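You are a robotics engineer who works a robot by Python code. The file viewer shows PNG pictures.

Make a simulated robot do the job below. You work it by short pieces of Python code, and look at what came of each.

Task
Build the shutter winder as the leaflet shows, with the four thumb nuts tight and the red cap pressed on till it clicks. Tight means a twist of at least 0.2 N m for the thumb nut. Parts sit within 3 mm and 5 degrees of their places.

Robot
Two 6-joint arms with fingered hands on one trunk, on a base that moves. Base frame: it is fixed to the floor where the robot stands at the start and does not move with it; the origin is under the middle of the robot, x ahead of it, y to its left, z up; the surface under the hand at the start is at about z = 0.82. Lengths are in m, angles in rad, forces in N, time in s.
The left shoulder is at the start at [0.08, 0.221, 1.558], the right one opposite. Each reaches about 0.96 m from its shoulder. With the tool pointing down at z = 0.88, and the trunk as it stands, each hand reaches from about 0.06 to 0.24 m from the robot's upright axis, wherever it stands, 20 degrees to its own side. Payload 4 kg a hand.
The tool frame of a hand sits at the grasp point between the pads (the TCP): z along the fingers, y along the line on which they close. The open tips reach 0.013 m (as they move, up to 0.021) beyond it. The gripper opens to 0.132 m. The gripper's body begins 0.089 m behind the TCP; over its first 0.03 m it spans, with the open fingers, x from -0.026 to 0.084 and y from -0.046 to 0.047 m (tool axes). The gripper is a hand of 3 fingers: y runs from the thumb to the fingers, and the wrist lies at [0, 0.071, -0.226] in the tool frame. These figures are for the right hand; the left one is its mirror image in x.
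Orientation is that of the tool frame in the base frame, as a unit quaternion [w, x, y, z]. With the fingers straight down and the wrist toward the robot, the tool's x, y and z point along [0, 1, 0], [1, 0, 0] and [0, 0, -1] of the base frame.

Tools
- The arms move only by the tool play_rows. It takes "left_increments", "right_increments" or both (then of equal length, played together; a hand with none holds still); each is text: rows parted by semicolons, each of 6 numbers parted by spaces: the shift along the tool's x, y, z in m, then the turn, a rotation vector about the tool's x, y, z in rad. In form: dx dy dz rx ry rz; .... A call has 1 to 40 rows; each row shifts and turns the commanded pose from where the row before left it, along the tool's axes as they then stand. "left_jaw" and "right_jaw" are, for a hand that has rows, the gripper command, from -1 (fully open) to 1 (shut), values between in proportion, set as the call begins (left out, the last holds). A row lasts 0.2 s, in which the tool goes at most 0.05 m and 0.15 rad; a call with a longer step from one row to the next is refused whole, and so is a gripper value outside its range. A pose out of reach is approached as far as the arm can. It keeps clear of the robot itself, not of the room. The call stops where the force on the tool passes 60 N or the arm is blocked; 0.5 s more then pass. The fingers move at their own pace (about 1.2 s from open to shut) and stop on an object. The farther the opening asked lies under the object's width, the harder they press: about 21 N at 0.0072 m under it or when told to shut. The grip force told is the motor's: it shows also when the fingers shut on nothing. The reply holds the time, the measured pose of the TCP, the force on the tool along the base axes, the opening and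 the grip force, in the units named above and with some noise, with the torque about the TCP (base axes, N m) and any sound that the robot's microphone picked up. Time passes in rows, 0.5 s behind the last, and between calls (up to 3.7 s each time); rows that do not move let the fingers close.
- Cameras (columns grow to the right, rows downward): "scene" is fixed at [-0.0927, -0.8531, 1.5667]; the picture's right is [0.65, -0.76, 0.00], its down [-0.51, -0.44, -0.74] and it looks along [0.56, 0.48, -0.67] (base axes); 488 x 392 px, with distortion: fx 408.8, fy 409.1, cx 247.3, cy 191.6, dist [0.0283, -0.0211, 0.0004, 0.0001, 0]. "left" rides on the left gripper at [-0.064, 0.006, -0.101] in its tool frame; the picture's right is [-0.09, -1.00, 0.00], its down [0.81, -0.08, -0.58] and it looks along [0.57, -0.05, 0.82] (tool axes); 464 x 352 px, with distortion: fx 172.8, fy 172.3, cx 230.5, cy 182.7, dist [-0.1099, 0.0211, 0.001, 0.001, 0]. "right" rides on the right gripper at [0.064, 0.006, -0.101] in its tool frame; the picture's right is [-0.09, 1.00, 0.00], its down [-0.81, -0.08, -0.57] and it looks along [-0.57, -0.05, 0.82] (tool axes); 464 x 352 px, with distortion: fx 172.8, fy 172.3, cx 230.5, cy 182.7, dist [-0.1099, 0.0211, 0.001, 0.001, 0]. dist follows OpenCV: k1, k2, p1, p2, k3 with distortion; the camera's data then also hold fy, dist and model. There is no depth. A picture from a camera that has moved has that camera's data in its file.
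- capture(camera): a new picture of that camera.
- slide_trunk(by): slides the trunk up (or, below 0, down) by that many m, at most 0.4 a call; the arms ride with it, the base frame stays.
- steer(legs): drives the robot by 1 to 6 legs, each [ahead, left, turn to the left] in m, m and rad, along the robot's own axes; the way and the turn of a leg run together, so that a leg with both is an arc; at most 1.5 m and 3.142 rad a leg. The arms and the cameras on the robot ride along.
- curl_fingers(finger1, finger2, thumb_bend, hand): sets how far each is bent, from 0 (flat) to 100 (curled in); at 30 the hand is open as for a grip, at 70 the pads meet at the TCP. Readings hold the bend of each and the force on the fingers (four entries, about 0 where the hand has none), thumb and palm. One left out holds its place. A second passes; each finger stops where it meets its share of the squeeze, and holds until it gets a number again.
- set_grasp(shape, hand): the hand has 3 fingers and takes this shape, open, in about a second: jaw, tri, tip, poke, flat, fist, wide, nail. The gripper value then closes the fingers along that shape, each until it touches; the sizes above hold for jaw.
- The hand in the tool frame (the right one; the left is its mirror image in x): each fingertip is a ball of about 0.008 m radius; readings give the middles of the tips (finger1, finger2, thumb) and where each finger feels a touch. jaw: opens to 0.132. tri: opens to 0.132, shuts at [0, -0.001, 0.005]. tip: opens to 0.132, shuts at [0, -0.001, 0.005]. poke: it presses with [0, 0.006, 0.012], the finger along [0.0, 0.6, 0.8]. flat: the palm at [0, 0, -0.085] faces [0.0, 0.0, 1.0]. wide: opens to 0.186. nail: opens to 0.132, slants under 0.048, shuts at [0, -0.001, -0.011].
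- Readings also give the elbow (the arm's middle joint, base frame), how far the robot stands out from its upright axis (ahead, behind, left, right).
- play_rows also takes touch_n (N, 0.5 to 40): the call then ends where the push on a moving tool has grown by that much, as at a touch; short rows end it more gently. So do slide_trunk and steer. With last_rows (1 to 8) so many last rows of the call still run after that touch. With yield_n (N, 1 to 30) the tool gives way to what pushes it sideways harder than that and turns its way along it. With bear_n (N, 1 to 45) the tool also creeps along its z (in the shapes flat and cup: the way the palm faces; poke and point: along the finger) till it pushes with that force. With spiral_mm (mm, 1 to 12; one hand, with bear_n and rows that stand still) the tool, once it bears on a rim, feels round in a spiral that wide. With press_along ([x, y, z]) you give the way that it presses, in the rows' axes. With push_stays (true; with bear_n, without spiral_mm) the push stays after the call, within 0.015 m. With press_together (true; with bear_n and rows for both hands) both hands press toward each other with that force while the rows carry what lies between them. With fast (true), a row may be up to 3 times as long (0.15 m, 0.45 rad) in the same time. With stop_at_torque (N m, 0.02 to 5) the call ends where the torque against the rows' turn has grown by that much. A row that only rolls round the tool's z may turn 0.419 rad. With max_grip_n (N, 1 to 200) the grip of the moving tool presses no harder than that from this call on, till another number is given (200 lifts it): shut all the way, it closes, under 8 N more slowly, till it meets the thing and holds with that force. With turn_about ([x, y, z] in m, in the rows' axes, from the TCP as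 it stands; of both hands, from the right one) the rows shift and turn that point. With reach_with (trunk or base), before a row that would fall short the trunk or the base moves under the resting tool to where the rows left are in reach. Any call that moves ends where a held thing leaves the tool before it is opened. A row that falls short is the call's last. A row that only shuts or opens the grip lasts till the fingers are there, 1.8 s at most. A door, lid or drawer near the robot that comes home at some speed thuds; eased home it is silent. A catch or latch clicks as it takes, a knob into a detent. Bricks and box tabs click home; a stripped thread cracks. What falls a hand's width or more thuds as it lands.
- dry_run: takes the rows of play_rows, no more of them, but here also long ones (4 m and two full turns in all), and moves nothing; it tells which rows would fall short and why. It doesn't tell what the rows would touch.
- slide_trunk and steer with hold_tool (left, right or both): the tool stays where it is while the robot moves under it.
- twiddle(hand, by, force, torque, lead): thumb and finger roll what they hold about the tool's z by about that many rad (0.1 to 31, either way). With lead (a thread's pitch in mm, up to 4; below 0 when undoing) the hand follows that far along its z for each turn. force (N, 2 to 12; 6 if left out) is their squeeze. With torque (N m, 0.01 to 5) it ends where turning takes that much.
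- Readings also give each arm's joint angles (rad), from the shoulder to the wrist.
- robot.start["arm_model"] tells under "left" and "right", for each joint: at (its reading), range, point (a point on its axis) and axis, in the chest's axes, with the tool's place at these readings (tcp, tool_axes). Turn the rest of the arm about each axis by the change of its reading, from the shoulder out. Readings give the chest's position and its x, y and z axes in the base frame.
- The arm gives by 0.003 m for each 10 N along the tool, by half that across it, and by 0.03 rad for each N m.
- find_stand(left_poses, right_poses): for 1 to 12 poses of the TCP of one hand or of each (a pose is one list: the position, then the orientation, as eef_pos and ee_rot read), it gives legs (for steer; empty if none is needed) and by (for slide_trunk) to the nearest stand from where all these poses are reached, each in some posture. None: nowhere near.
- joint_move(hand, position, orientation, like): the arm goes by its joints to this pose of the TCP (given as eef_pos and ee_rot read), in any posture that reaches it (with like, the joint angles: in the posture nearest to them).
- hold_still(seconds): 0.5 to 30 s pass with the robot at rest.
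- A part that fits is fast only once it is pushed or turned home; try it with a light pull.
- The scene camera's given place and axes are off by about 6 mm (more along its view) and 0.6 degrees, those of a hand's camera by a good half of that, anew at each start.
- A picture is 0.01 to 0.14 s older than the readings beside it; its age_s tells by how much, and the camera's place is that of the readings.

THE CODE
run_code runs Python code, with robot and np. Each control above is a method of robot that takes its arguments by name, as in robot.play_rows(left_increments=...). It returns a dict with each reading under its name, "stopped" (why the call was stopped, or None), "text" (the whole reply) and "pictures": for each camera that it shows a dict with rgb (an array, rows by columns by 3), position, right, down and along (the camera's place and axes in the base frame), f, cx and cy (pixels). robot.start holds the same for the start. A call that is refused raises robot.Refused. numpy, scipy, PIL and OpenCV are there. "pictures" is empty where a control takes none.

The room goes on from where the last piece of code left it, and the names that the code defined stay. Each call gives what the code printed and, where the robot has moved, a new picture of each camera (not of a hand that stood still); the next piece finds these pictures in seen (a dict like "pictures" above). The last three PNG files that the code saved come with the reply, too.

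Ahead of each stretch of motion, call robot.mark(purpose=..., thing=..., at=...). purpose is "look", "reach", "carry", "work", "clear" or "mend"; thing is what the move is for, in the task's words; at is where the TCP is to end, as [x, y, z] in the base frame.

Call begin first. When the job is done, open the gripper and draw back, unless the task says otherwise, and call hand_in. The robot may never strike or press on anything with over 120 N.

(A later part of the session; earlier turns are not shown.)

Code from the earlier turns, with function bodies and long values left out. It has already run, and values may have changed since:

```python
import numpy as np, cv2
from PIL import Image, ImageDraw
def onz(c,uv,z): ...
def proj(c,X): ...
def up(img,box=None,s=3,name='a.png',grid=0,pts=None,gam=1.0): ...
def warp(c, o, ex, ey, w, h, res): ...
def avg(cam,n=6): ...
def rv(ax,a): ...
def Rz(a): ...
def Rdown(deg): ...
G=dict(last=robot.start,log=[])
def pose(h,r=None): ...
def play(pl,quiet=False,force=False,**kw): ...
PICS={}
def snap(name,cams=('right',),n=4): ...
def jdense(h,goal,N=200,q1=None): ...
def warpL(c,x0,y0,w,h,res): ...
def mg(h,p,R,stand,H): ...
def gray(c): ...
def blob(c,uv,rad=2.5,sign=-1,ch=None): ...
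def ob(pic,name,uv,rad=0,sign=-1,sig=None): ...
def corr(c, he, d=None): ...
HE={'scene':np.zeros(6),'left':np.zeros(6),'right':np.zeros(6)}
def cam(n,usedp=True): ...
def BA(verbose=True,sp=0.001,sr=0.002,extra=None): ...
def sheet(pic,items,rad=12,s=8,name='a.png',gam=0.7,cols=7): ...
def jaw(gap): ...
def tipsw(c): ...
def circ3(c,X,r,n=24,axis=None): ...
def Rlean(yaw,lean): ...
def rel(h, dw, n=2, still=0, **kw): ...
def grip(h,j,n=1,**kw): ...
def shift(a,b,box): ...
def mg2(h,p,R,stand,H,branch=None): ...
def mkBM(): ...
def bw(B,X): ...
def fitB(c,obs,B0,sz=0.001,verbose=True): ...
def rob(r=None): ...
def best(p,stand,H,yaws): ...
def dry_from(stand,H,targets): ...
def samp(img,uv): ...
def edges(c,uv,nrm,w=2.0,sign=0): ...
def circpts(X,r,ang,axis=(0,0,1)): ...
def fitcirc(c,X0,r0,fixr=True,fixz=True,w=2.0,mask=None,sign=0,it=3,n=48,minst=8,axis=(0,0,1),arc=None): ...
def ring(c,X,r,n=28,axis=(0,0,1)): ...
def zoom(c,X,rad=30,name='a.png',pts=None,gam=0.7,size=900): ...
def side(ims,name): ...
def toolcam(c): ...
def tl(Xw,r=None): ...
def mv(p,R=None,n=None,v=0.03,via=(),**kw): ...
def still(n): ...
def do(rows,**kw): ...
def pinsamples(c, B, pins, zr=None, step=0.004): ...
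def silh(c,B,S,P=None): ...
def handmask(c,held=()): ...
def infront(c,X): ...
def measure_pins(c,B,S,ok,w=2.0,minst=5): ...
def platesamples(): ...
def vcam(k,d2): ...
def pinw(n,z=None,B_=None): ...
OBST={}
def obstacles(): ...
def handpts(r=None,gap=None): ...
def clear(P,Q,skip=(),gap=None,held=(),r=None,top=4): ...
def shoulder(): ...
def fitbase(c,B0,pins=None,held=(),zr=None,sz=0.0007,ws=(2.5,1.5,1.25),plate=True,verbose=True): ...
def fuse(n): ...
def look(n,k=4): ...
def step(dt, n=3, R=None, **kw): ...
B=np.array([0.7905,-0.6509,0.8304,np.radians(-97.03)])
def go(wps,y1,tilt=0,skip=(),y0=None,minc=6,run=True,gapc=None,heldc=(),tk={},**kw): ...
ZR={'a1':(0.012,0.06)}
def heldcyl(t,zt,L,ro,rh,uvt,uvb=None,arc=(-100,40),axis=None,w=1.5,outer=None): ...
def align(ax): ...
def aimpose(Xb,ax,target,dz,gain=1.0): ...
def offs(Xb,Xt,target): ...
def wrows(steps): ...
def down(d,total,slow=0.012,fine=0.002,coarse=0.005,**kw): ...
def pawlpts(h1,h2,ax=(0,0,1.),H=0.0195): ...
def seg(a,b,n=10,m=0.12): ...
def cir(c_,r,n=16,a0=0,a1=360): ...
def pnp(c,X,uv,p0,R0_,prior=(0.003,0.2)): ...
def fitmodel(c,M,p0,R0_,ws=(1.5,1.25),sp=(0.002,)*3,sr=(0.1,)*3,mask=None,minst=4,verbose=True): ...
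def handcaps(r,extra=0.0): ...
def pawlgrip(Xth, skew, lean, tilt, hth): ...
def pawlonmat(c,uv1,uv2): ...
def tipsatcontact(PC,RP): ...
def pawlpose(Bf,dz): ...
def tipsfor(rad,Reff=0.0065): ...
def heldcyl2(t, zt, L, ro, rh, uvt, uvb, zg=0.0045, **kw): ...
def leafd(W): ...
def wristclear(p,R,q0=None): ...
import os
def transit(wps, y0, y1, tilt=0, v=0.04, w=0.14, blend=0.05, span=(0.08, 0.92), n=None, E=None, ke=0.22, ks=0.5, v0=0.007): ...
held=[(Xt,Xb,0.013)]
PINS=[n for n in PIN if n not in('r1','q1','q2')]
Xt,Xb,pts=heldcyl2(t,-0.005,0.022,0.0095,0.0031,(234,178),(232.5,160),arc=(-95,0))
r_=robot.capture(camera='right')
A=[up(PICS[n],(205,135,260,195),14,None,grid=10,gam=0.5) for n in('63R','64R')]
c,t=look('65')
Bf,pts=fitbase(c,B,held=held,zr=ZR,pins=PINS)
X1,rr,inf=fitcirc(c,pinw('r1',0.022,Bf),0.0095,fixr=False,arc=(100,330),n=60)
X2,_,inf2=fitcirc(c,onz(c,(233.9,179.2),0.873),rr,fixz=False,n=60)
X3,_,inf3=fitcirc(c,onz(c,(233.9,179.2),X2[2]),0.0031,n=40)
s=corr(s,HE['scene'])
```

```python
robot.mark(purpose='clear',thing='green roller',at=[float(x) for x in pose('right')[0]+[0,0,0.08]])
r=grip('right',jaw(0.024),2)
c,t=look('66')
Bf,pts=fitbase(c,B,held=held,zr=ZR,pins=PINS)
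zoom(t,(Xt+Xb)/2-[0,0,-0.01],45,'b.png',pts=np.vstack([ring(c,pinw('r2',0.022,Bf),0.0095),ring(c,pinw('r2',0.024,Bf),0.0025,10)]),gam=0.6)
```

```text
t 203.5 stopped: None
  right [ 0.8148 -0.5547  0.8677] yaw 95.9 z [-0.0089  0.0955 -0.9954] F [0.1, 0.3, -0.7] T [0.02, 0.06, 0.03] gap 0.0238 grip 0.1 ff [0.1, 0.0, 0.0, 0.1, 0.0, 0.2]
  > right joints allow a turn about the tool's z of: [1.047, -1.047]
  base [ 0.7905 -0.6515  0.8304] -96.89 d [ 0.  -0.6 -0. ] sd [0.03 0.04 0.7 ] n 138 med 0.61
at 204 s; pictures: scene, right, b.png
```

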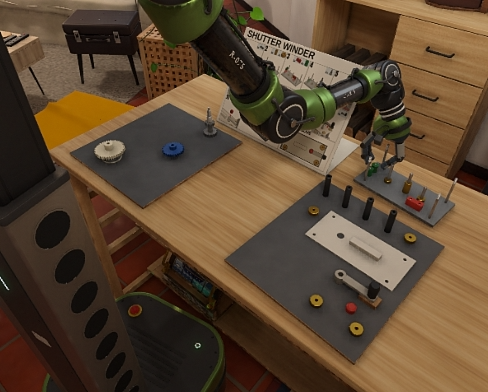

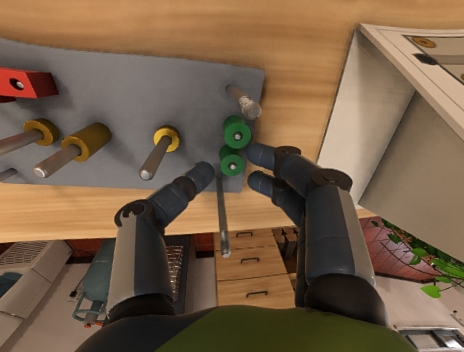

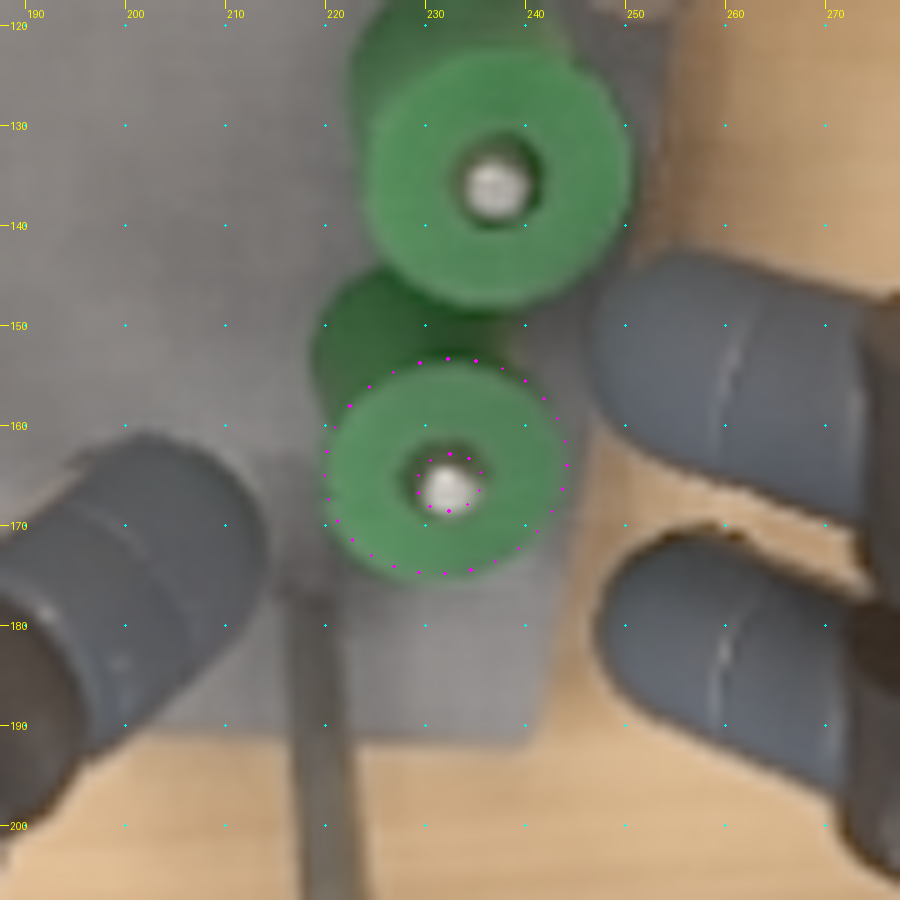

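```python
w_=pinw('r2'); OBST['ro2']=(w_[0],w_[1],0.0097,0.83,0.8525)
sh0=np.array([0.6519,-0.0774,0.88])
for n,c_ in PICS.items():
    if c_['cam']=='scene': continue
    cc=cam(n); d_=np.linalg.norm(cc['position']-sh0); uv=proj(cc,sh0)
    L=np.array([0.79,-0.25,0.95]); uvl=proj(cc,L)
    print(n,np.round(cc['position'],2),'shaft',round(d_,2),np.round(uv) if infront(cc,sh0[None])[0] else '-', 'leaf',round(np.linalg.norm(cc['position']-L),2),np.round(uvl) if infront(cc,L[None])[0] else '-')
print(os.listdir('.'))
```

```text
0L [ 0.57 -0.11  1.08] shaft 0.22 [152.  98.] leaf 0.29 -
0R [ 0.61 -0.16  1.05] shaft 0.19 - leaf 0.23 [461. 191.]
1R [ 0.67 -0.25  1.08] shaft 0.26 - leaf 0.17 [223.  45.]
1L [0.48 0.19 1.12] shaft 0.4 [123. 209.] leaf 0.57 [ 88. 281.]
2R [ 0.7  -0.64  1.13] shaft 0.61 [406. 234.] leaf 0.44 [343. 263.]
2L [ 0.51 -0.02  1.13] shaft 0.29 [253. 168.] leaf 0.4 [219. 272.]
3R [ 0.78 -0.65  1.03] shaft 0.61 - leaf 0.41 [427. 298.]
4R [ 0.73 -0.66  0.92] shaft 0.59 - leaf 0.42 [458. 233.]
5R [ 0.73 -0.66  0.92] shaft 0.59 - leaf 0.42 [460. 235.]
6R [ 0.73 -0.66  0.93] shaft 0.59 - leaf 0.42 [456. 228.]
7R [ 0.71 -0.68  0.93] shaft 0.61 - leaf 0.44 [444. 224.]
8R [ 0.73 -0.68  0.91] shaft 0.61 - leaf 0.44 [413. 232.]
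9R [ 0.69 -0.73  0.91] shaft 0.65 [482. 190.] leaf 0.49 [394. 232.]
10R [ 0.69 -0.73  0.91] shaft 0.65 [484. 190.] leaf 0.49 [394. 231.]
11R [ 0.55 -0.56  1.11] shaft 0.55 [336. 259.] leaf 0.43 [257. 286.]
11L [0.17 0.38 1.12] shaft 0.7 - leaf 0.9 -
12R [ 0.6  -0.37  1.07] shaft 0.36 [293. 243.] leaf 0.26 [163. 258.]
13R [ 0.47 -0.2   0.99] shaft 0.25 [ 69. 230.] leaf 0.33 -
14R [ 0.47 -0.21  0.96] shaft 0.24 [ 44. 259.] leaf 0.33 -
15R [ 0.47 -0.21  0.93] shaft 0.23 [ 16. 289.] leaf 0.32 -
16R [ 0.47 -0.21  0.93] shaft 0.23 [ 14. 290.] leaf 0.32 -
17R [ 0.47 -0.21  0.95] shaft 0.23 [ 39. 263.] leaf 0.32 -
18R [ 0.81 -0.67  1.01] shaft 0.63 [261. 329.] leaf 0.42 [214. 348.]
19R [ 0.81 -0.66  1.  ] shaft 0.62 [260. 334.] leaf 0.42 [212. 356.]
20R [ 0.81 -0.67  0.98] shaft 0.62 [261. 341.] leaf 0.42 [212. 367.]
21R [ 0.81 -0.66  0.94] shaft 0.61 [264. 364.] leaf 0.42 [210. 412.]
22R [0.67 0.1  0.96] shaft 0.2 - leaf 0.37 -
23R [0.67 0.1  0.93] shaft 0.19 - leaf 0.38 -
24R [0.67 0.1  0.95] shaft 0.2 - leaf 0.38 -
25R [ 0.78 -0.76  0.99] shaft 0.71 [286. 343.] leaf 0.51 [242. 370.]
26R [ 0.78 -0.76  0.96] shaft 0.7 [289. 357.] leaf 0.51 [243. 393.]
27R [ 0.78 -0.76  0.96] shaft 0.7 [289. 357.] leaf 0.51 [243. 393.]
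28R [0.62 0.16 1.01] shaft 0.27 - leaf 0.44 -
29R [0.61 0.16 0.96] shaft 0.25 - leaf 0.45 -
30R [0.61 0.16 0.99] shaft 0.27 - leaf 0.45 -
31R [0.61 0.15 1.07] shaft 0.3 [447.  85.] leaf 0.45 -
32R [0.61 0.17 0.98] shaft 0.27 - leaf 0.46 -
33R [0.61 0.17 0.95] shaft 0.26 - leaf 0.45 -
34R [0.61 0.17 0.95] shaft 0.26 - leaf 0.45 -
35R [0.61 0.17 0.96] shaft 0.26 - leaf 0.46 -
36R [ 0.8  -0.72  1.03] shaft 0.67 [299. 318.] leaf 0.47 [260. 343.]
37R [ 0.79 -0.72  1.02] shaft 0.67 [299. 319.] leaf 0.48 [257. 344.]
38R [ 0.79 -0.72  0.96] shaft 0.66 [307. 345.] leaf 0.47 [264. 387.]
39R [ 0.79 -0.72  0.96] shaft 0.66 [307. 345.] leaf 0.47 [264. 387.]
40R [0.61 0.03 0.99] shaft 0.16 [363. 162.] leaf 0.34 -
41R [0.61 0.03 0.95] shaft 0.14 [402. 204.] leaf 0.34 -
42R [0.61 0.03 0.95] shaft 0.14 [398. 203.] leaf 0.33 -
43R [0.61 0.03 0.96] shaft 0.14 [388. 191.] leaf 0.33 -
44R [0.61 0.03 0.95] shaft 0.14 [401. 200.] leaf 0.33 -
45R [0.59 0.04 0.95] shaft 0.15 [384. 214.] leaf 0.35 -
46R [0.59 0.04 0.96] shaft 0.15 [374. 201.] leaf 0.35 -
47R [ 0.78 -0.75  1.  ] shaft 0.69 [226. 339.] leaf 0.5 [180. 370.]
48R [ 0.79 -0.75  0.97] shaft 0.69 [227. 351.] leaf 0.5 [179. 393.]
49R [ 0.79 -0.75  0.95] shaft 0.69 [228. 359.] leaf 0.5 [177. 409.]
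50R [ 0.79 -0.75  0.95] shaft 0.69 [228. 360.] leaf 0.5 [177. 410.]
51R [ 0.46 -0.12  1.  ] shaft 0.23 - leaf 0.36 -
52R [ 0.49 -0.1   0.97] shaft 0.18 - leaf 0.33 -
53R [ 0.49 -0.1   0.95] shaft 0.18 - leaf 0.33 -
54R [ 0.49 -0.1   0.96] shaft 0.18 - leaf 0.33 -
55R [ 0.49 -0.1   0.96] shaft 0.18 - leaf 0.33 -
56R [ 0.73 -0.53  0.98] shaft 0.47 - leaf 0.29 -
57R [ 0.73 -0.53  0.98] shaft 0.47 - leaf 0.29 -
58R [ 0.73 -0.53  0.96] shaft 0.47 - leaf 0.29 -
59R [ 0.73 -0.53  0.96] shaft 0.47 - leaf 0.29 -
60R [0.55 0.03 0.98] shaft 0.18 - leaf 0.37 -
61R [0.55 0.03 0.96] shaft 0.17 - leaf 0.37 -
62R [ 0.75 -0.57  0.98] shaft 0.51 - leaf 0.32 -
63R [ 0.75 -0.57  0.98] shaft 0.51 - leaf 0.32 -
64R [ 0.75 -0.57  0.97] shaft 0.51 - leaf 0.32 -
65R [ 0.75 -0.57  0.97] shaft 0.51 - leaf 0.32 -
66R [ 0.75 -0.57  0.97] shaft 0.51 - leaf 0.32 -
['now.json', '.link', 'w2.png', 'r.png', '3R.png', 'lib9.py', 'lib3.py', '.new', 'a.png', 'lib4.py', '.mark', 'lib8.py', 'c.png', 's.png', '.shown', 's2.png', 'lib10.py', 'lib6.py', 'lib.py', 'lib2.py', 'printed.txt', '4R.png', 'lib5.py', 'w0.png', 'lib7.py', 'pics', 'w1.png', 'b.png']
at 204 s; pictures: none, as the robot has not moved
```

```python
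up(PICS['1R'],None,4,'a.png',gam=0.8)
ims=[zoom(cam(n),sh0-[0,0,0.008],rad,None,gam=0.6,size=560) for n,rad in [('40R',70),('45R',70),('0L',40)]]
side(ims,'b.png')
ims=[zoom(cam(n),sh0-[0,0,0.008],rad,None,gam=0.6,size=560) for n,rad in [('13R',40),('2L',35),('12R',28)]]
side(ims,'c.png')
```

```text
at 204 s; pictures: a.png, b.png, c.png
```

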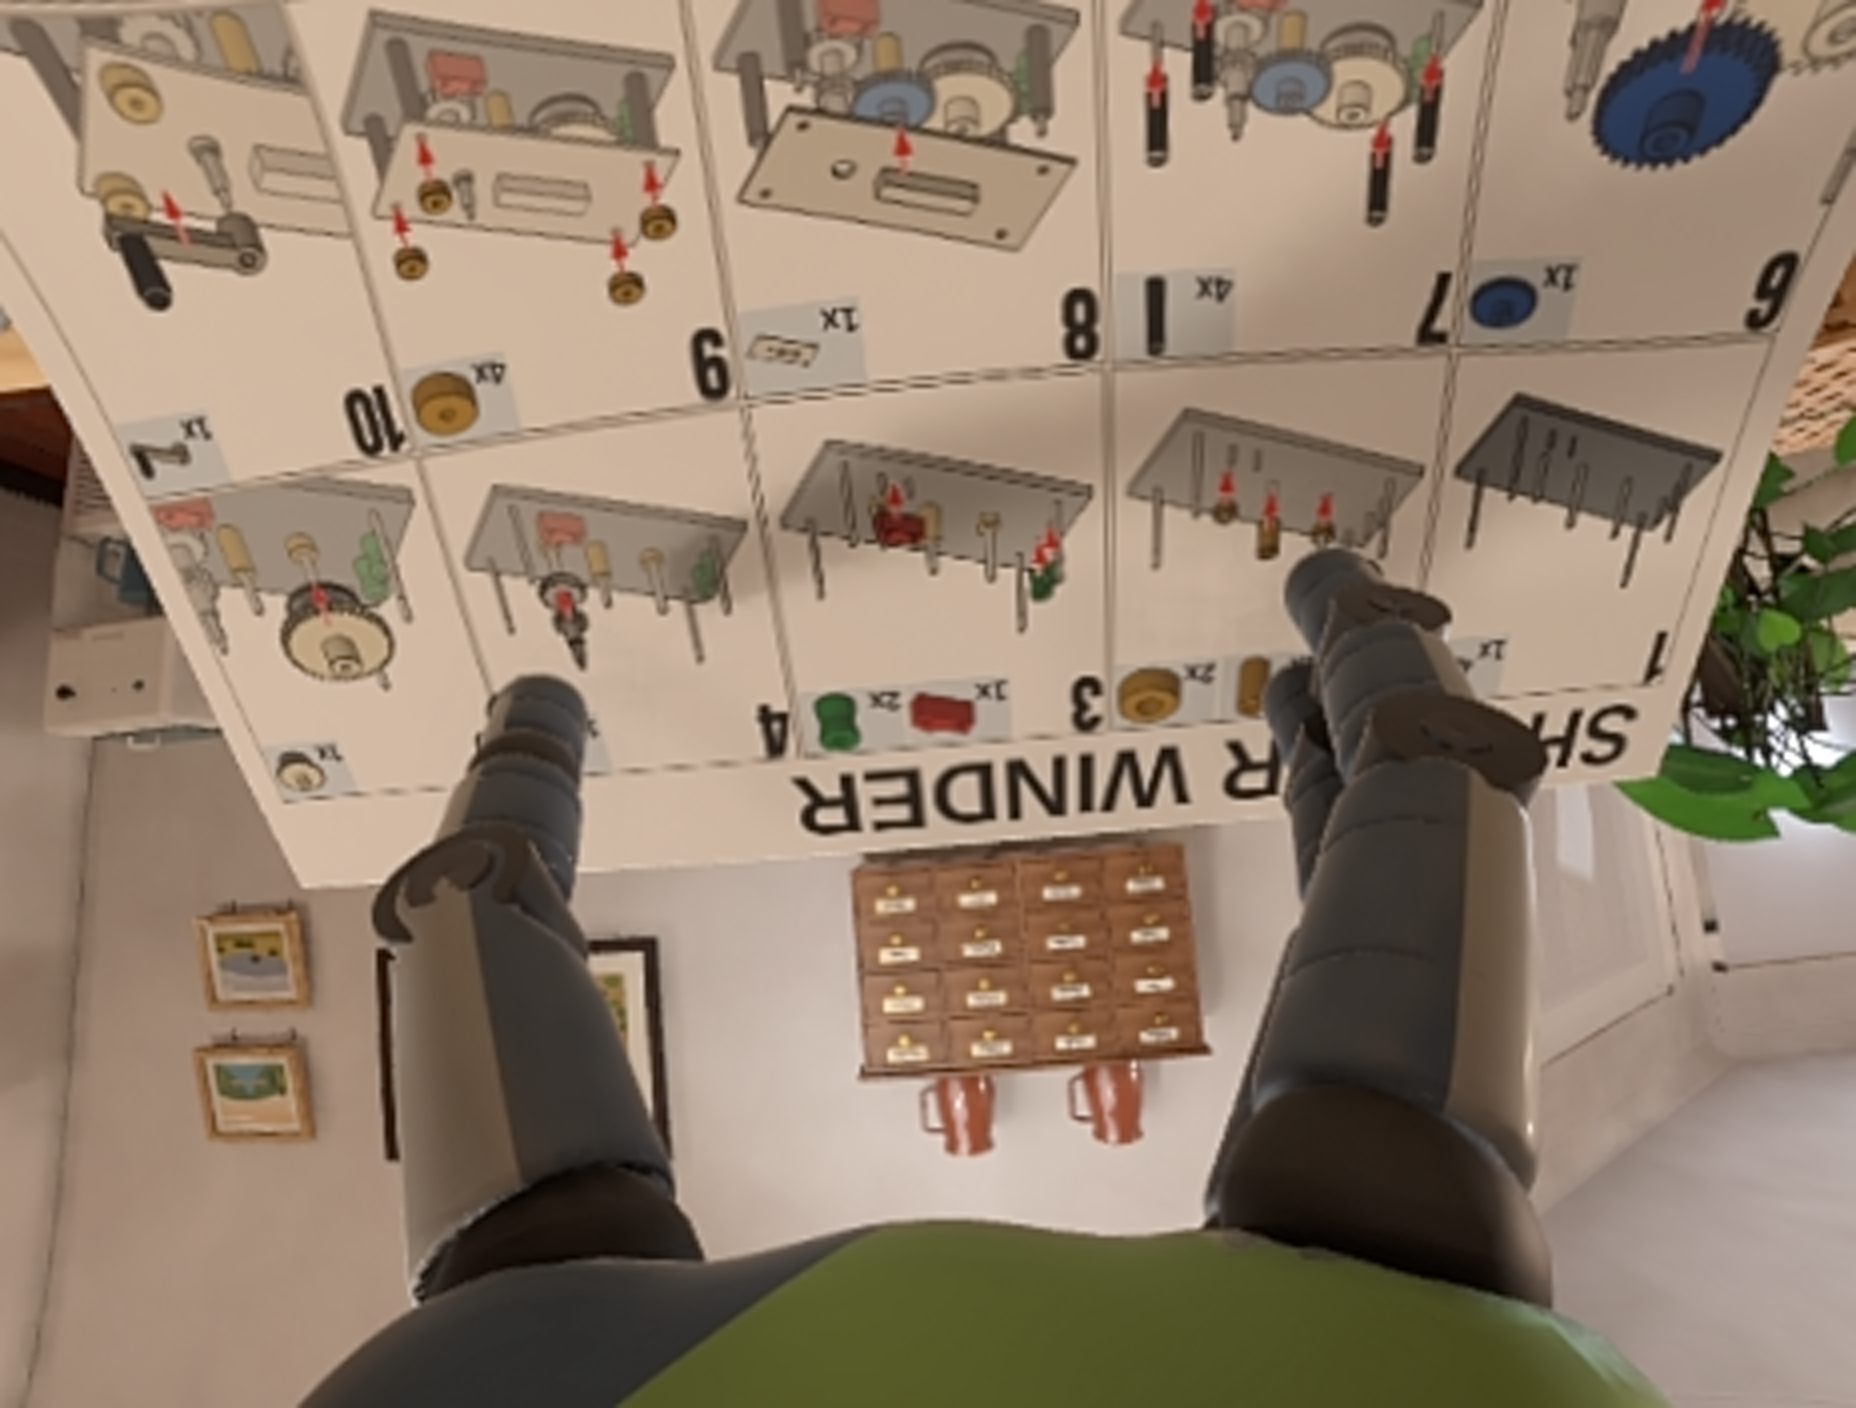

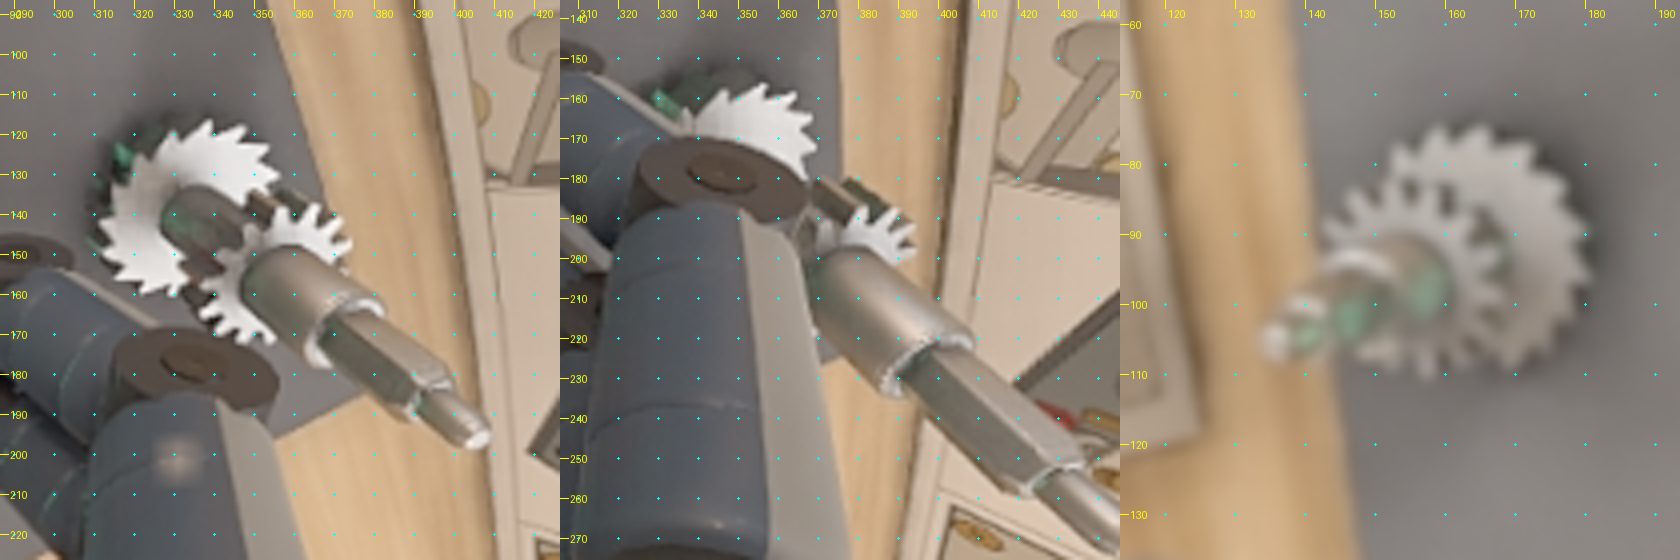

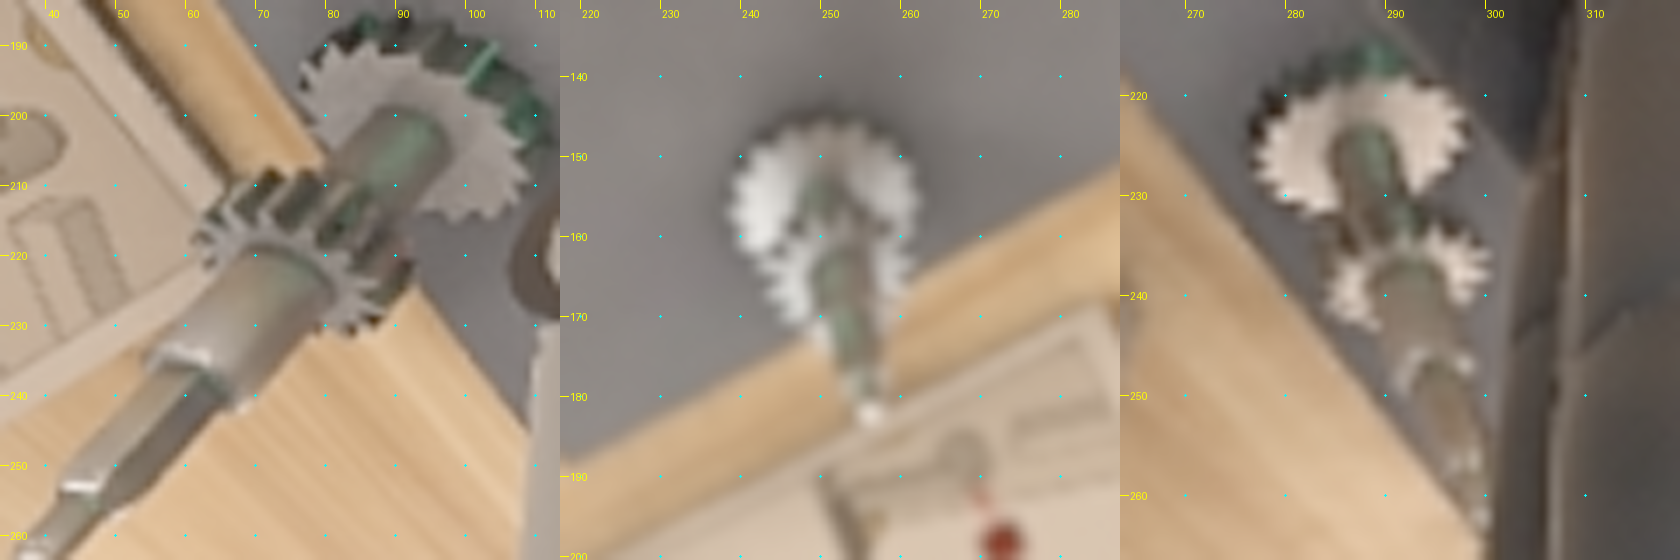

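```python
def sidewarp(c,X,w=0.06,z0=0.82,z1=0.93,res=0.00015,gam=0.6,tick=0.005):
    d=np.array(X[:2])-c['position'][:2]; d/=np.linalg.norm(d); ex_=np.array([d[1],-d[0],0])
    im=warp(c,np.r_[X[:2],z1]-ex_*w/2,ex_,(0,0,-1),w,z1-z0,res); I=Image.fromarray(((im/255.)**gam*255).astype(np.uint8)); D=ImageDraw.Draw(I)
    for z in np.arange(np.ceil(z0/tick)*tick,z1,tick):
        y=(z1-z)/res; D.line([(0,y),(8,y)],fill=(255,255,0)); D.text((10,y-5),'%.0f'%(z*1000),fill=(255,255,0)); D.ellipse([w/2/res-1,y-1,w/2/res+1,y+1],fill=(255,0,255))
    for x in np.arange(-int(w/2/tick),int(w/2/tick)+1)*tick:
        D.line([((x+w/2)/res,0),((x+w/2)/res,8)],fill=(255,255,0)); D.text(((x+w/2)/res-5,10),'%.0f'%(x*1000),fill=(255,255,0))
    return I
def topwarp(c,X,w=0.03,res=0.00006,gam=0.6,ang=0,tick=0.005,pts=None):
    # seen from above; right = world direction ang, up = ang+90
    ex_=Rz(ang)@[1,0,0]; ey_=Rz(ang)@[0,1,0]; o_=np.array(X)-ex_*w/2+ey_*w/2
    im=warp(c,o_,ex_,-ey_,w,w,res); I=Image.fromarray(((im/255.)**gam*255).astype(np.uint8)); D=ImageDraw.Draw(I); k=int(w/2/tick)
    for i in range(-k,k+1):
        for j in range(-k,k+1):
            x=(i*tick+w/2)/res; y=(j*tick+w/2)/res; D.ellipse([x-1,y-1,x+1,y+1],fill=(255,0,0) if i==j==0 else (0,255,255))
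    if pts is not None:
        for q in pts:
            x=(q-o_)@ex_/res; y=-(q-o_)@ey_/res; D.ellipse([x-1.3,y-1.3,x+1.3,y+1.3],fill=(255,0,255))
    return I
shx=np.array([0.6518,-0.0774,0.92])
side([sidewarp(cam(n),shx) for n in ('40R','46R','13R','14R')],'a.png')
```

```text
at 204 s; pictures: a.png
```

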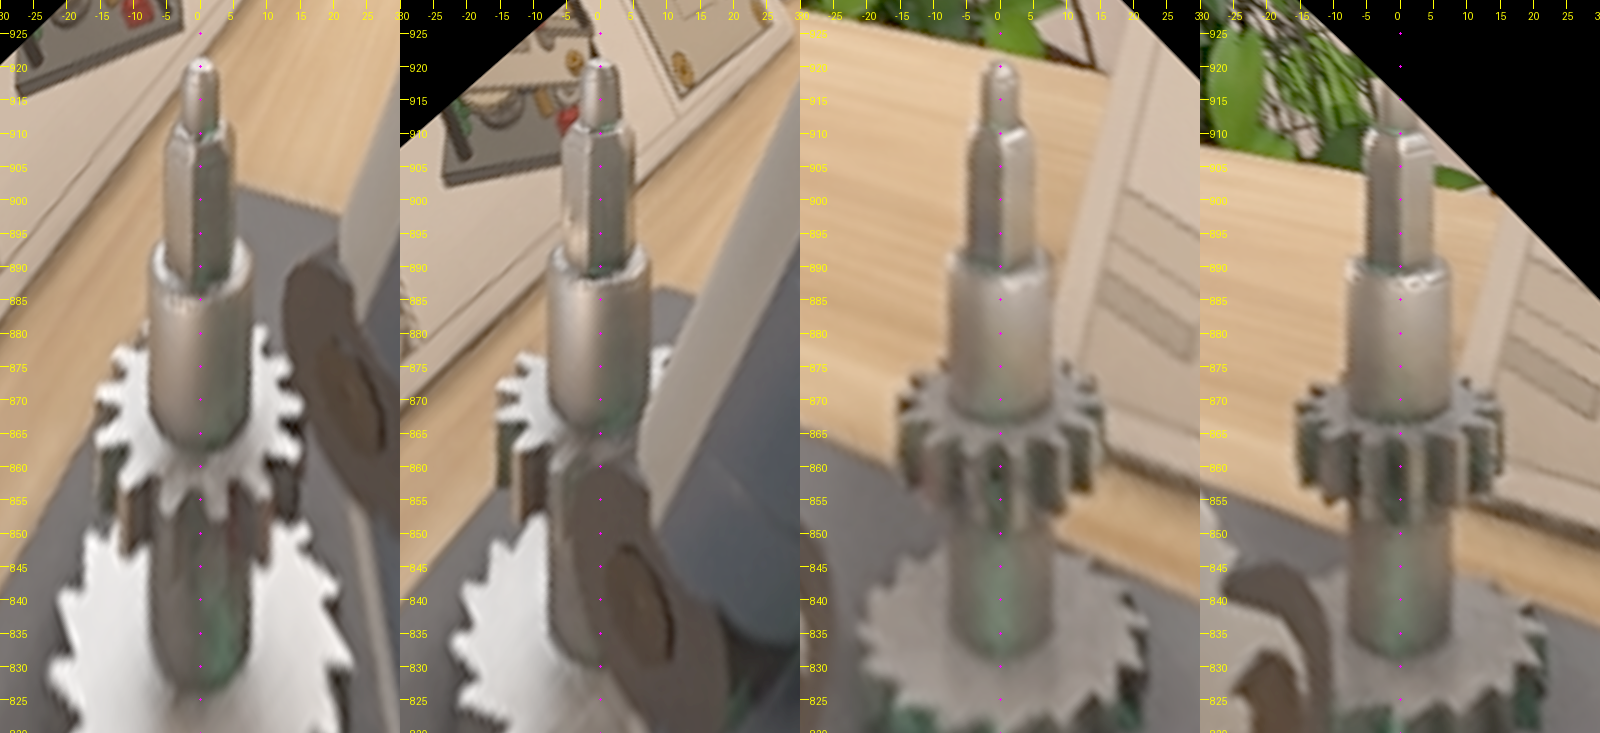

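```python
ch=np.array([0.455,-0.62,0.846])
L=[]
for n,c_ in PICS.items():
    if c_['cam']=='scene': continue
    cc=cam(n); uv=proj(cc,ch)
    if infront(cc,ch[None])[0] and 0<uv[0]<464 and 0<uv[1]<300: L.append((round(np.linalg.norm(cc['position']-ch),3),n,np.round(uv)))
print(sorted(L,key=lambda a:a[0])[:12])
s=corr(avg('scene',16),HE['scene'])
side([zoom(cam('11R'),ch+[0,-0.04,0],45,None,gam=0.6,size=800),zoom(s,ch+[0,-0.04,0],40,None,gam=0.6,size=800)],'a.png')
side([up(PICS['1R'],(0,10,100,90),9,None,gam=0.9),up(PICS['0R'],None,2,None)],'b.png')
```

```text
[(np.float64(0.371), '49R', array([408., 222.])), (np.float64(0.371), '50R', array([408., 222.])), (np.float64(0.378), '48R', array([398., 214.])), (np.float64(0.384), '47R', array([388., 204.])), (np.float64(0.404), '36R', array([458., 128.])), (np.float64(0.527), '0R', array([189., 287.])), (np.float64(0.662), '2L', array([ 37., 212.]))]
at 204 s; pictures: b.png
```

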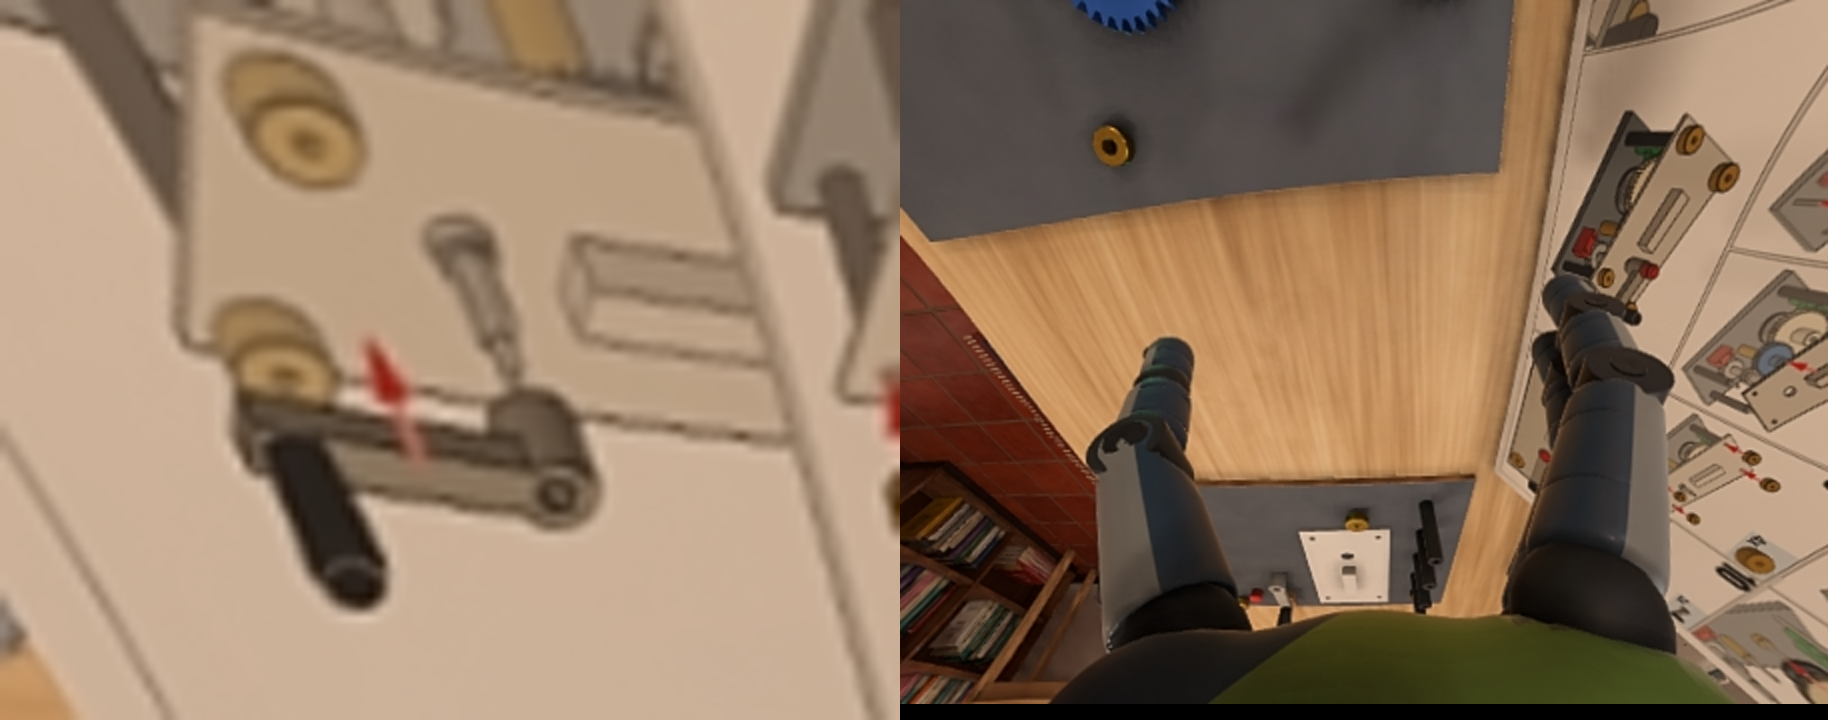

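```python
cc=fuse('50R'); Bq,_=fitbase(cc,B,zr=ZR,pins=['a1','a2','a3','s1','s2','s3','s4'])
c62=fuse('62R'); Bq2,_=fitbase(c62,B,zr=ZR,pins=PINS)
ims=[]
for c_,b_ in ((cc,Bq),(c62,Bq2)):
    X=bw(b_,[0.048,-0.02,0.020]); ims.append(topwarp(c_,X,w=0.07,res=0.0001,ang=b_[3],pts=circpts(bw(b_,[0.048,0,0.02]),0.022,np.linspace(0,6.28,60))))
side(ims,'a.png')
up(cc,None,2,'b.png')
```

```text
base [ 0.7899 -0.6513  0.8304] -96.96 d [-0.6 -0.4  0. ] sd [0.05 0.02 0.7 ] n 122 med 0.43
  base [ 0.7904 -0.6506  0.8304] -96.97 d [-0.1  0.3  0. ] sd [0.03 0.04 0.7 ] n 145 med 0.54
at 204 s; pictures: a.png, b.png
```

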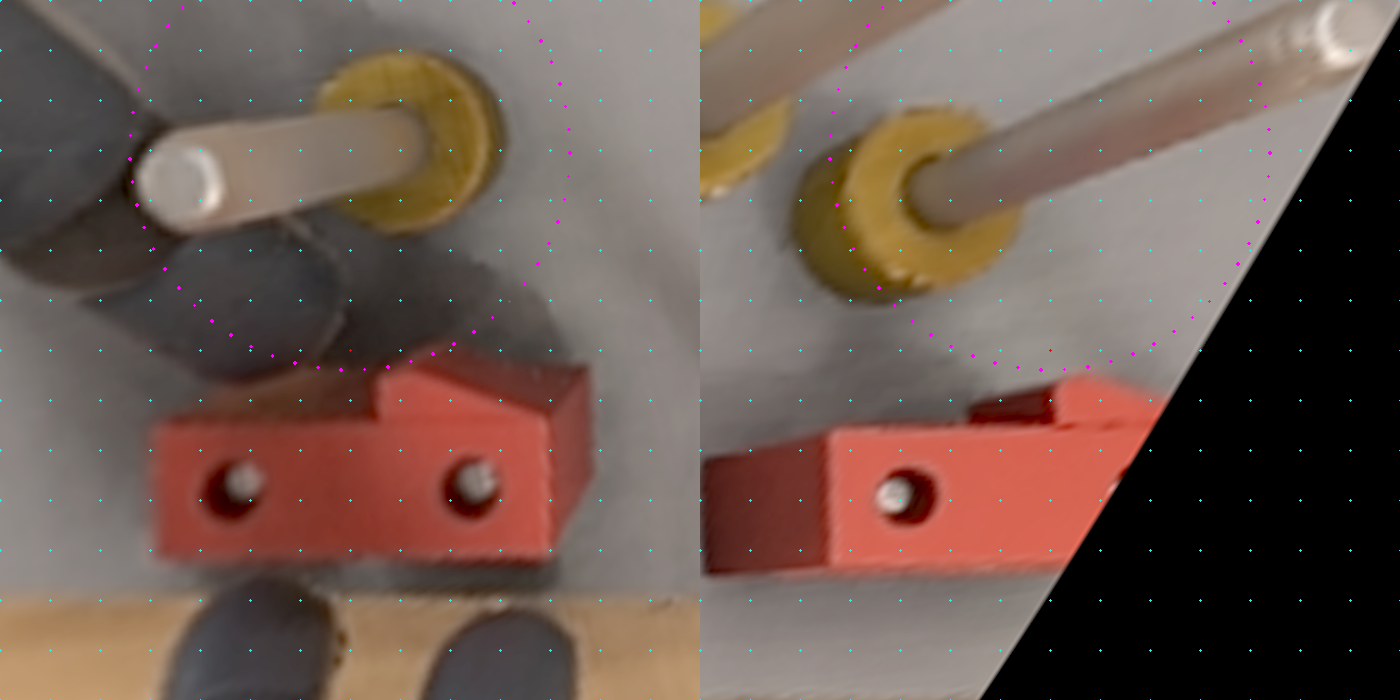

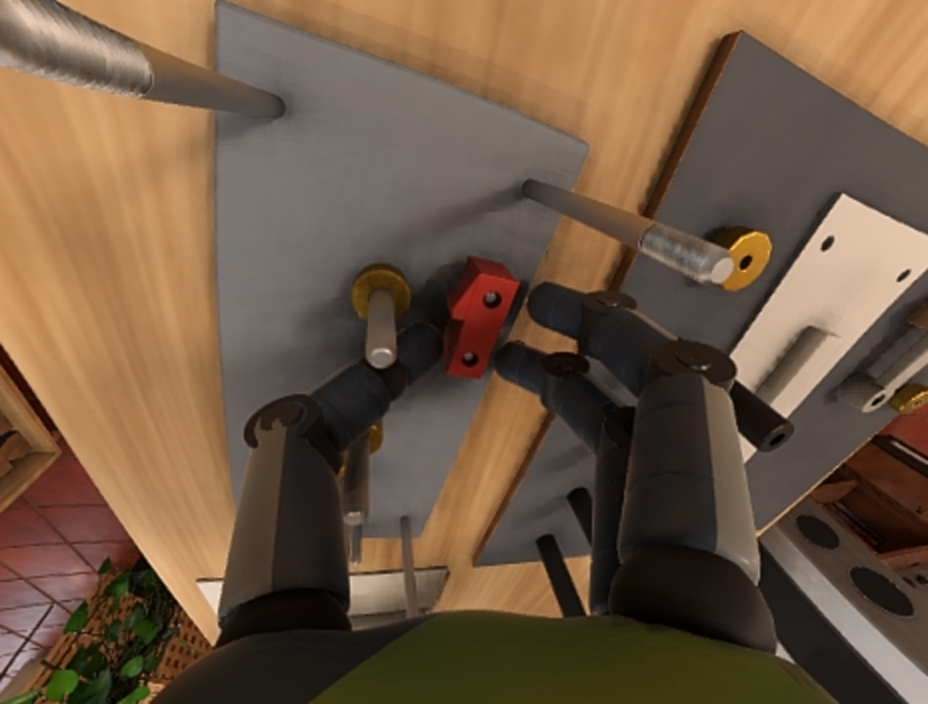

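```python
a3=pinw('a3',0)
for name,ztip,gap in (('pinion',0.008+0.037,0.028),('round',0.008+0.058,0.012)):
    for y in (70,83,100,115,125,135):
        R=Rdown(y)@rv((1,0,0),-np.radians(3)); p=a3+[0,0,ztip+0.0045]
        print(name,y,best(p+[0,0,0.05],rob(),1.448,[y]),best(p,rob(),1.448,[y]),clear([p],[R],skip=('a3',),gap=gap,top=2),clear([p],[R],skip=('a3',),gap=gap+0.012,top=2))
print(best(shx-[0,0,0.04],rob(),1.448,[120,140,160,180,190,200]))
side([up(PICS[n],(205,140,265,215),8,None,grid=10,gam=0.6) for n in('35R','36R','37R')],'a.png')
```

```text
pinion 70 [0.41] [0.54] [('a2', -6.4), ('w2', 9.2)] [('a2', -7.4), ('w2', 6.2)]
pinion 83 [0.53] [0.65] [('a2', 0.7), ('w2', 11.5)] [('a2', -0.7), ('w2', 8.1)]
pinion 100 [0.68] [0.8] [('a2', -7.4), ('w2', 7.8)] [('a2', -8.0), ('w2', 4.9)]
pinion 115 [0.6] [0.67] [('a2', -2.2), ('s3', 0.7)] [('a2', -1.8), ('s3', 0.6)]
pinion 125 [0.4] [0.46] [('s3', -1.3), ('a2', 4.2)] [('s3', -1.3), ('a2', 5.2)]
pinion 135 [0.19] [0.23] [('s3', 2.4), ('w2', 10.3)] [('s3', 2.4), ('w2', 10.1)]
round 70 [0.37] [0.48] [('a2', 12.1), ('s4', 23.1)] [('a2', 9.0), ('s4', 21.5)]
round 83 [0.48] [0.6] [('a2', 14.9), ('s3', 30.1)] [('a2', 12.4), ('w2', 29.0)]
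round 100 [0.63] [0.75] [('a2', 11.4), ('s3', 21.1)] [('a2', 7.9), ('s3', 19.4)]
round 115 [0.57] [0.64] [('a2', 10.7), ('s3', 16.0)] [('a2', 7.6), ('s3', 13.6)]
round 125 [0.38] [0.43] [('a2', 11.7), ('s3', 15.2)] [('a2', 9.1), ('s3', 12.6)]
round 135 [0.18] [0.22] [('a2', 13.4), ('s3', 16.7)] [('a2', 11.7), ('s3', 14.5)]
[0.19, 0.38, 0.58, 0.7, 0.51, 0.3]
at 204 s; pictures: a.png
```

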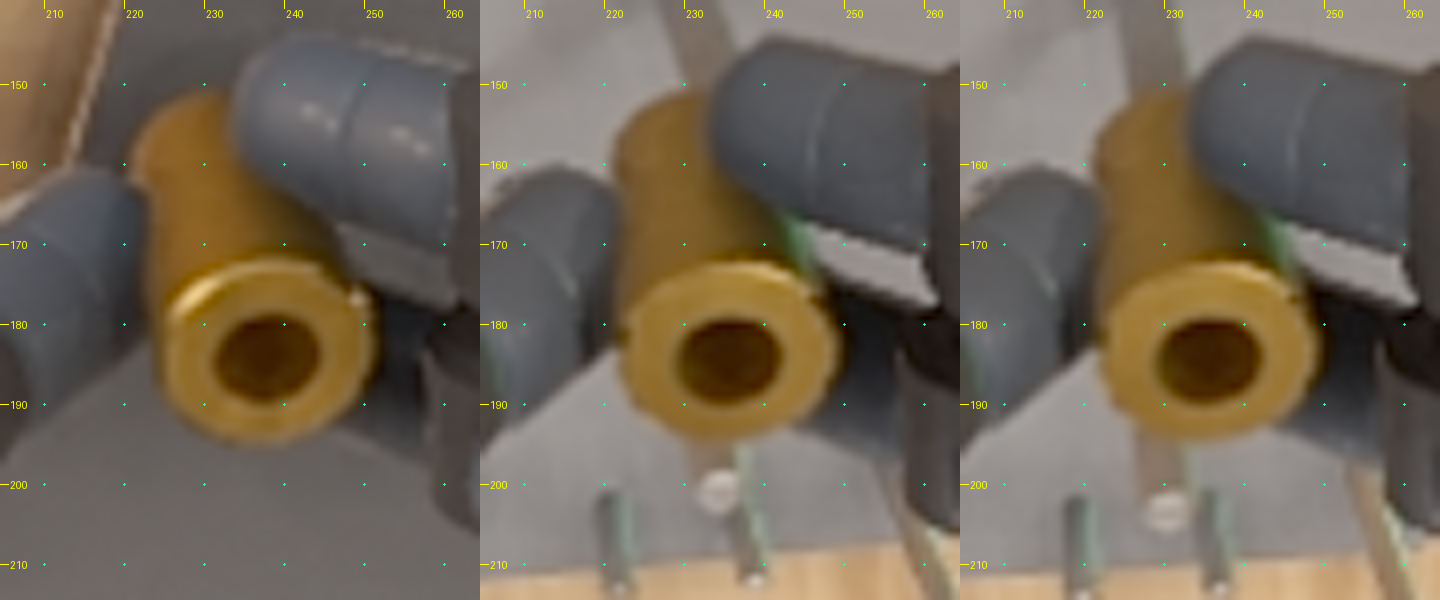

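```python
E2=rv((1,0,0),-np.radians(3)); R=Rdown(176)@E2; p0=pose('right')[0]
pg=np.array([0.6518,-0.0774,0.8842])-R@[0,0.002,0.0045]
p=pg+[0,0,0.025]
wps=[(np.r_[p0[:2],0.945],0.018),(np.array([0.67,-0.45,0.955]),0.1),(np.r_[p[0]-0.003,p[1]-0.01,0.962],0.02),p]
kw=dict(skip=('r1','r2','ro1','ro2','sht'),tk=dict(span=(0.1,0.85),E=E2,v=0.045))
OBST['shtip']=(0.6518,-0.0774,0.006,0.89,0.921)
pl=go(wps,176,run=False,gapc=0.034,**kw)
print([wristclear(P_,Q_) for P_,Q_ in list(zip(*pl['right']))[3::6]])
robot.mark(purpose='reach',thing='ratchet shaft',at=[float(x) for x in pg])
r=go(wps,176,gapc=0.034,right_jaw=jaw(0.034),**kw)
c,t=look('67')
side([sidewarp(c,shx),zoom(c,shx-[0,0,0.04],50,None,gam=0.6,size=800)],'a.png')
```

```text
clear [('a1', 8.6), ('shtip', 11.2), ('leaflet', 18.1), ('s2', 19.2), ('w1', 21.3)]
  check right rows 22 minmargin 0.39 endmargin 0.63 maxerr 0.0000 maxdq 0.21 q [-0.57  0.25  0.    1.57 -0.47 -1.38 -2.31]
[{'m': np.float64(0.45), 'cyl': 56, 'low': 60, 'fore': 60, 'palm': 66}, {'m': np.float64(0.45), 'cyl': 221, 'low': 146, 'fore': 158, 'palm': 120}, {'m': np.float64(0.51), 'cyl': 247, 'low': 160, 'fore': 194, 'palm': 134}, {'m': np.float64(0.62), 'cyl': 224, 'low': 139, 'fore': 162, 'palm': 113}]
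  clear [('a1', 8.6), ('shtip', 11.2), ('leaflet', 18.1), ('s2', 19.2), ('w1', 21.3)]
  check right rows 22 minmargin 0.39 endmargin 0.63 maxerr 0.0000 maxdq 0.21 q [-0.57  0.25  0.    1.57 -0.47 -1.38 -2.31]
t 208.4 stopped: None
  right [ 0.6538 -0.0769  0.9129] yaw 176.0 z [-0.0537  0.0019 -0.9986] F [-0.4, 0.1, -0.5] T [0.05, -0.01, 0.02] gap 0.0344 grip 0.1 ff [0.0, 0.0, 0.0, 0.0, 0.0, 0.0]
  > right joints allow a turn about the tool's z of: [1.047, -0.524]
  err right [-0.2273  0.6558 -0.6892] mm [-0.101   0.0845  0.0306] deg
at 208 s; pictures: scene, right, a.png
```

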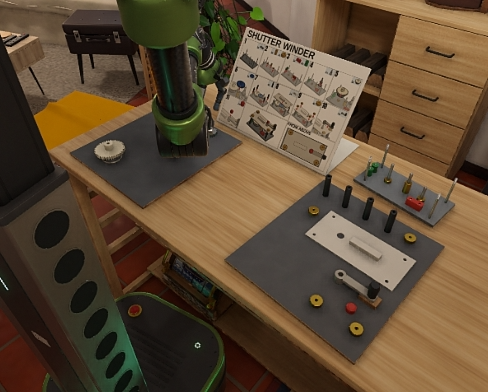

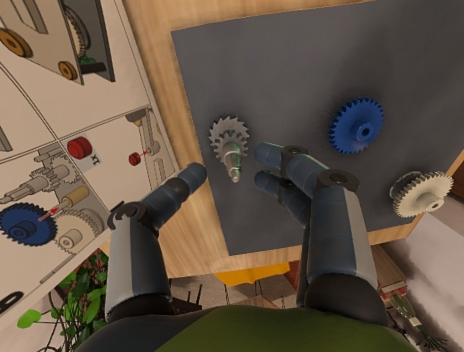

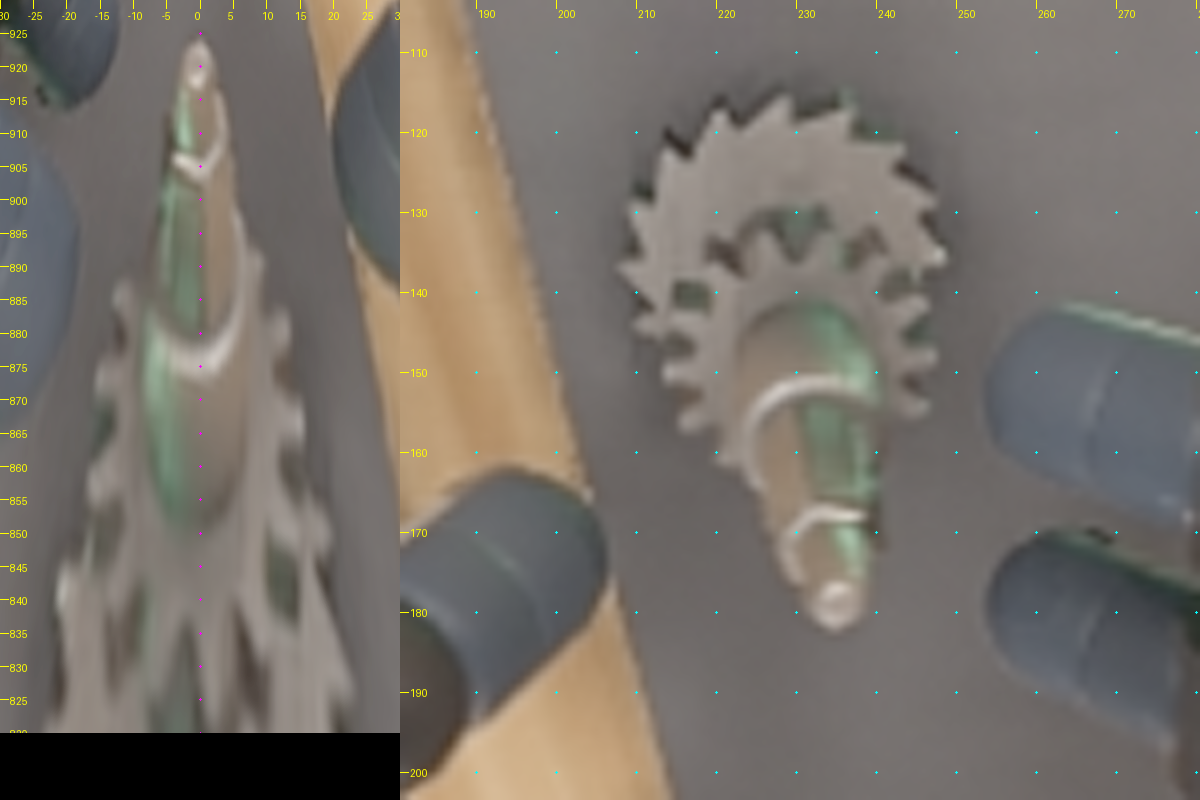

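```python
side([topwarp(c,[0.6518,-0.0774,0.835],w=0.055,res=0.0001,gam=0.7),topwarp(c,[0.6518,-0.0774,0.870],w=0.055,res=0.0001,gam=0.7),topwarp(c,[0.6518,-0.0774,0.920],w=0.055,res=0.0001,gam=0.7)],'a.png')
side([topwarp(cam('40R'),[0.6518,-0.0774,0.835],w=0.055,res=0.0001,gam=0.7),topwarp(cam('40R'),[0.6518,-0.0774,0.870],w=0.055,res=0.0001,gam=0.7),topwarp(cam('40R'),[0.6518,-0.0774,0.920],w=0.055,res=0.0001,gam=0.7)],'b.png')
```

```text
at 208 s; pictures: a.png, b.png
```

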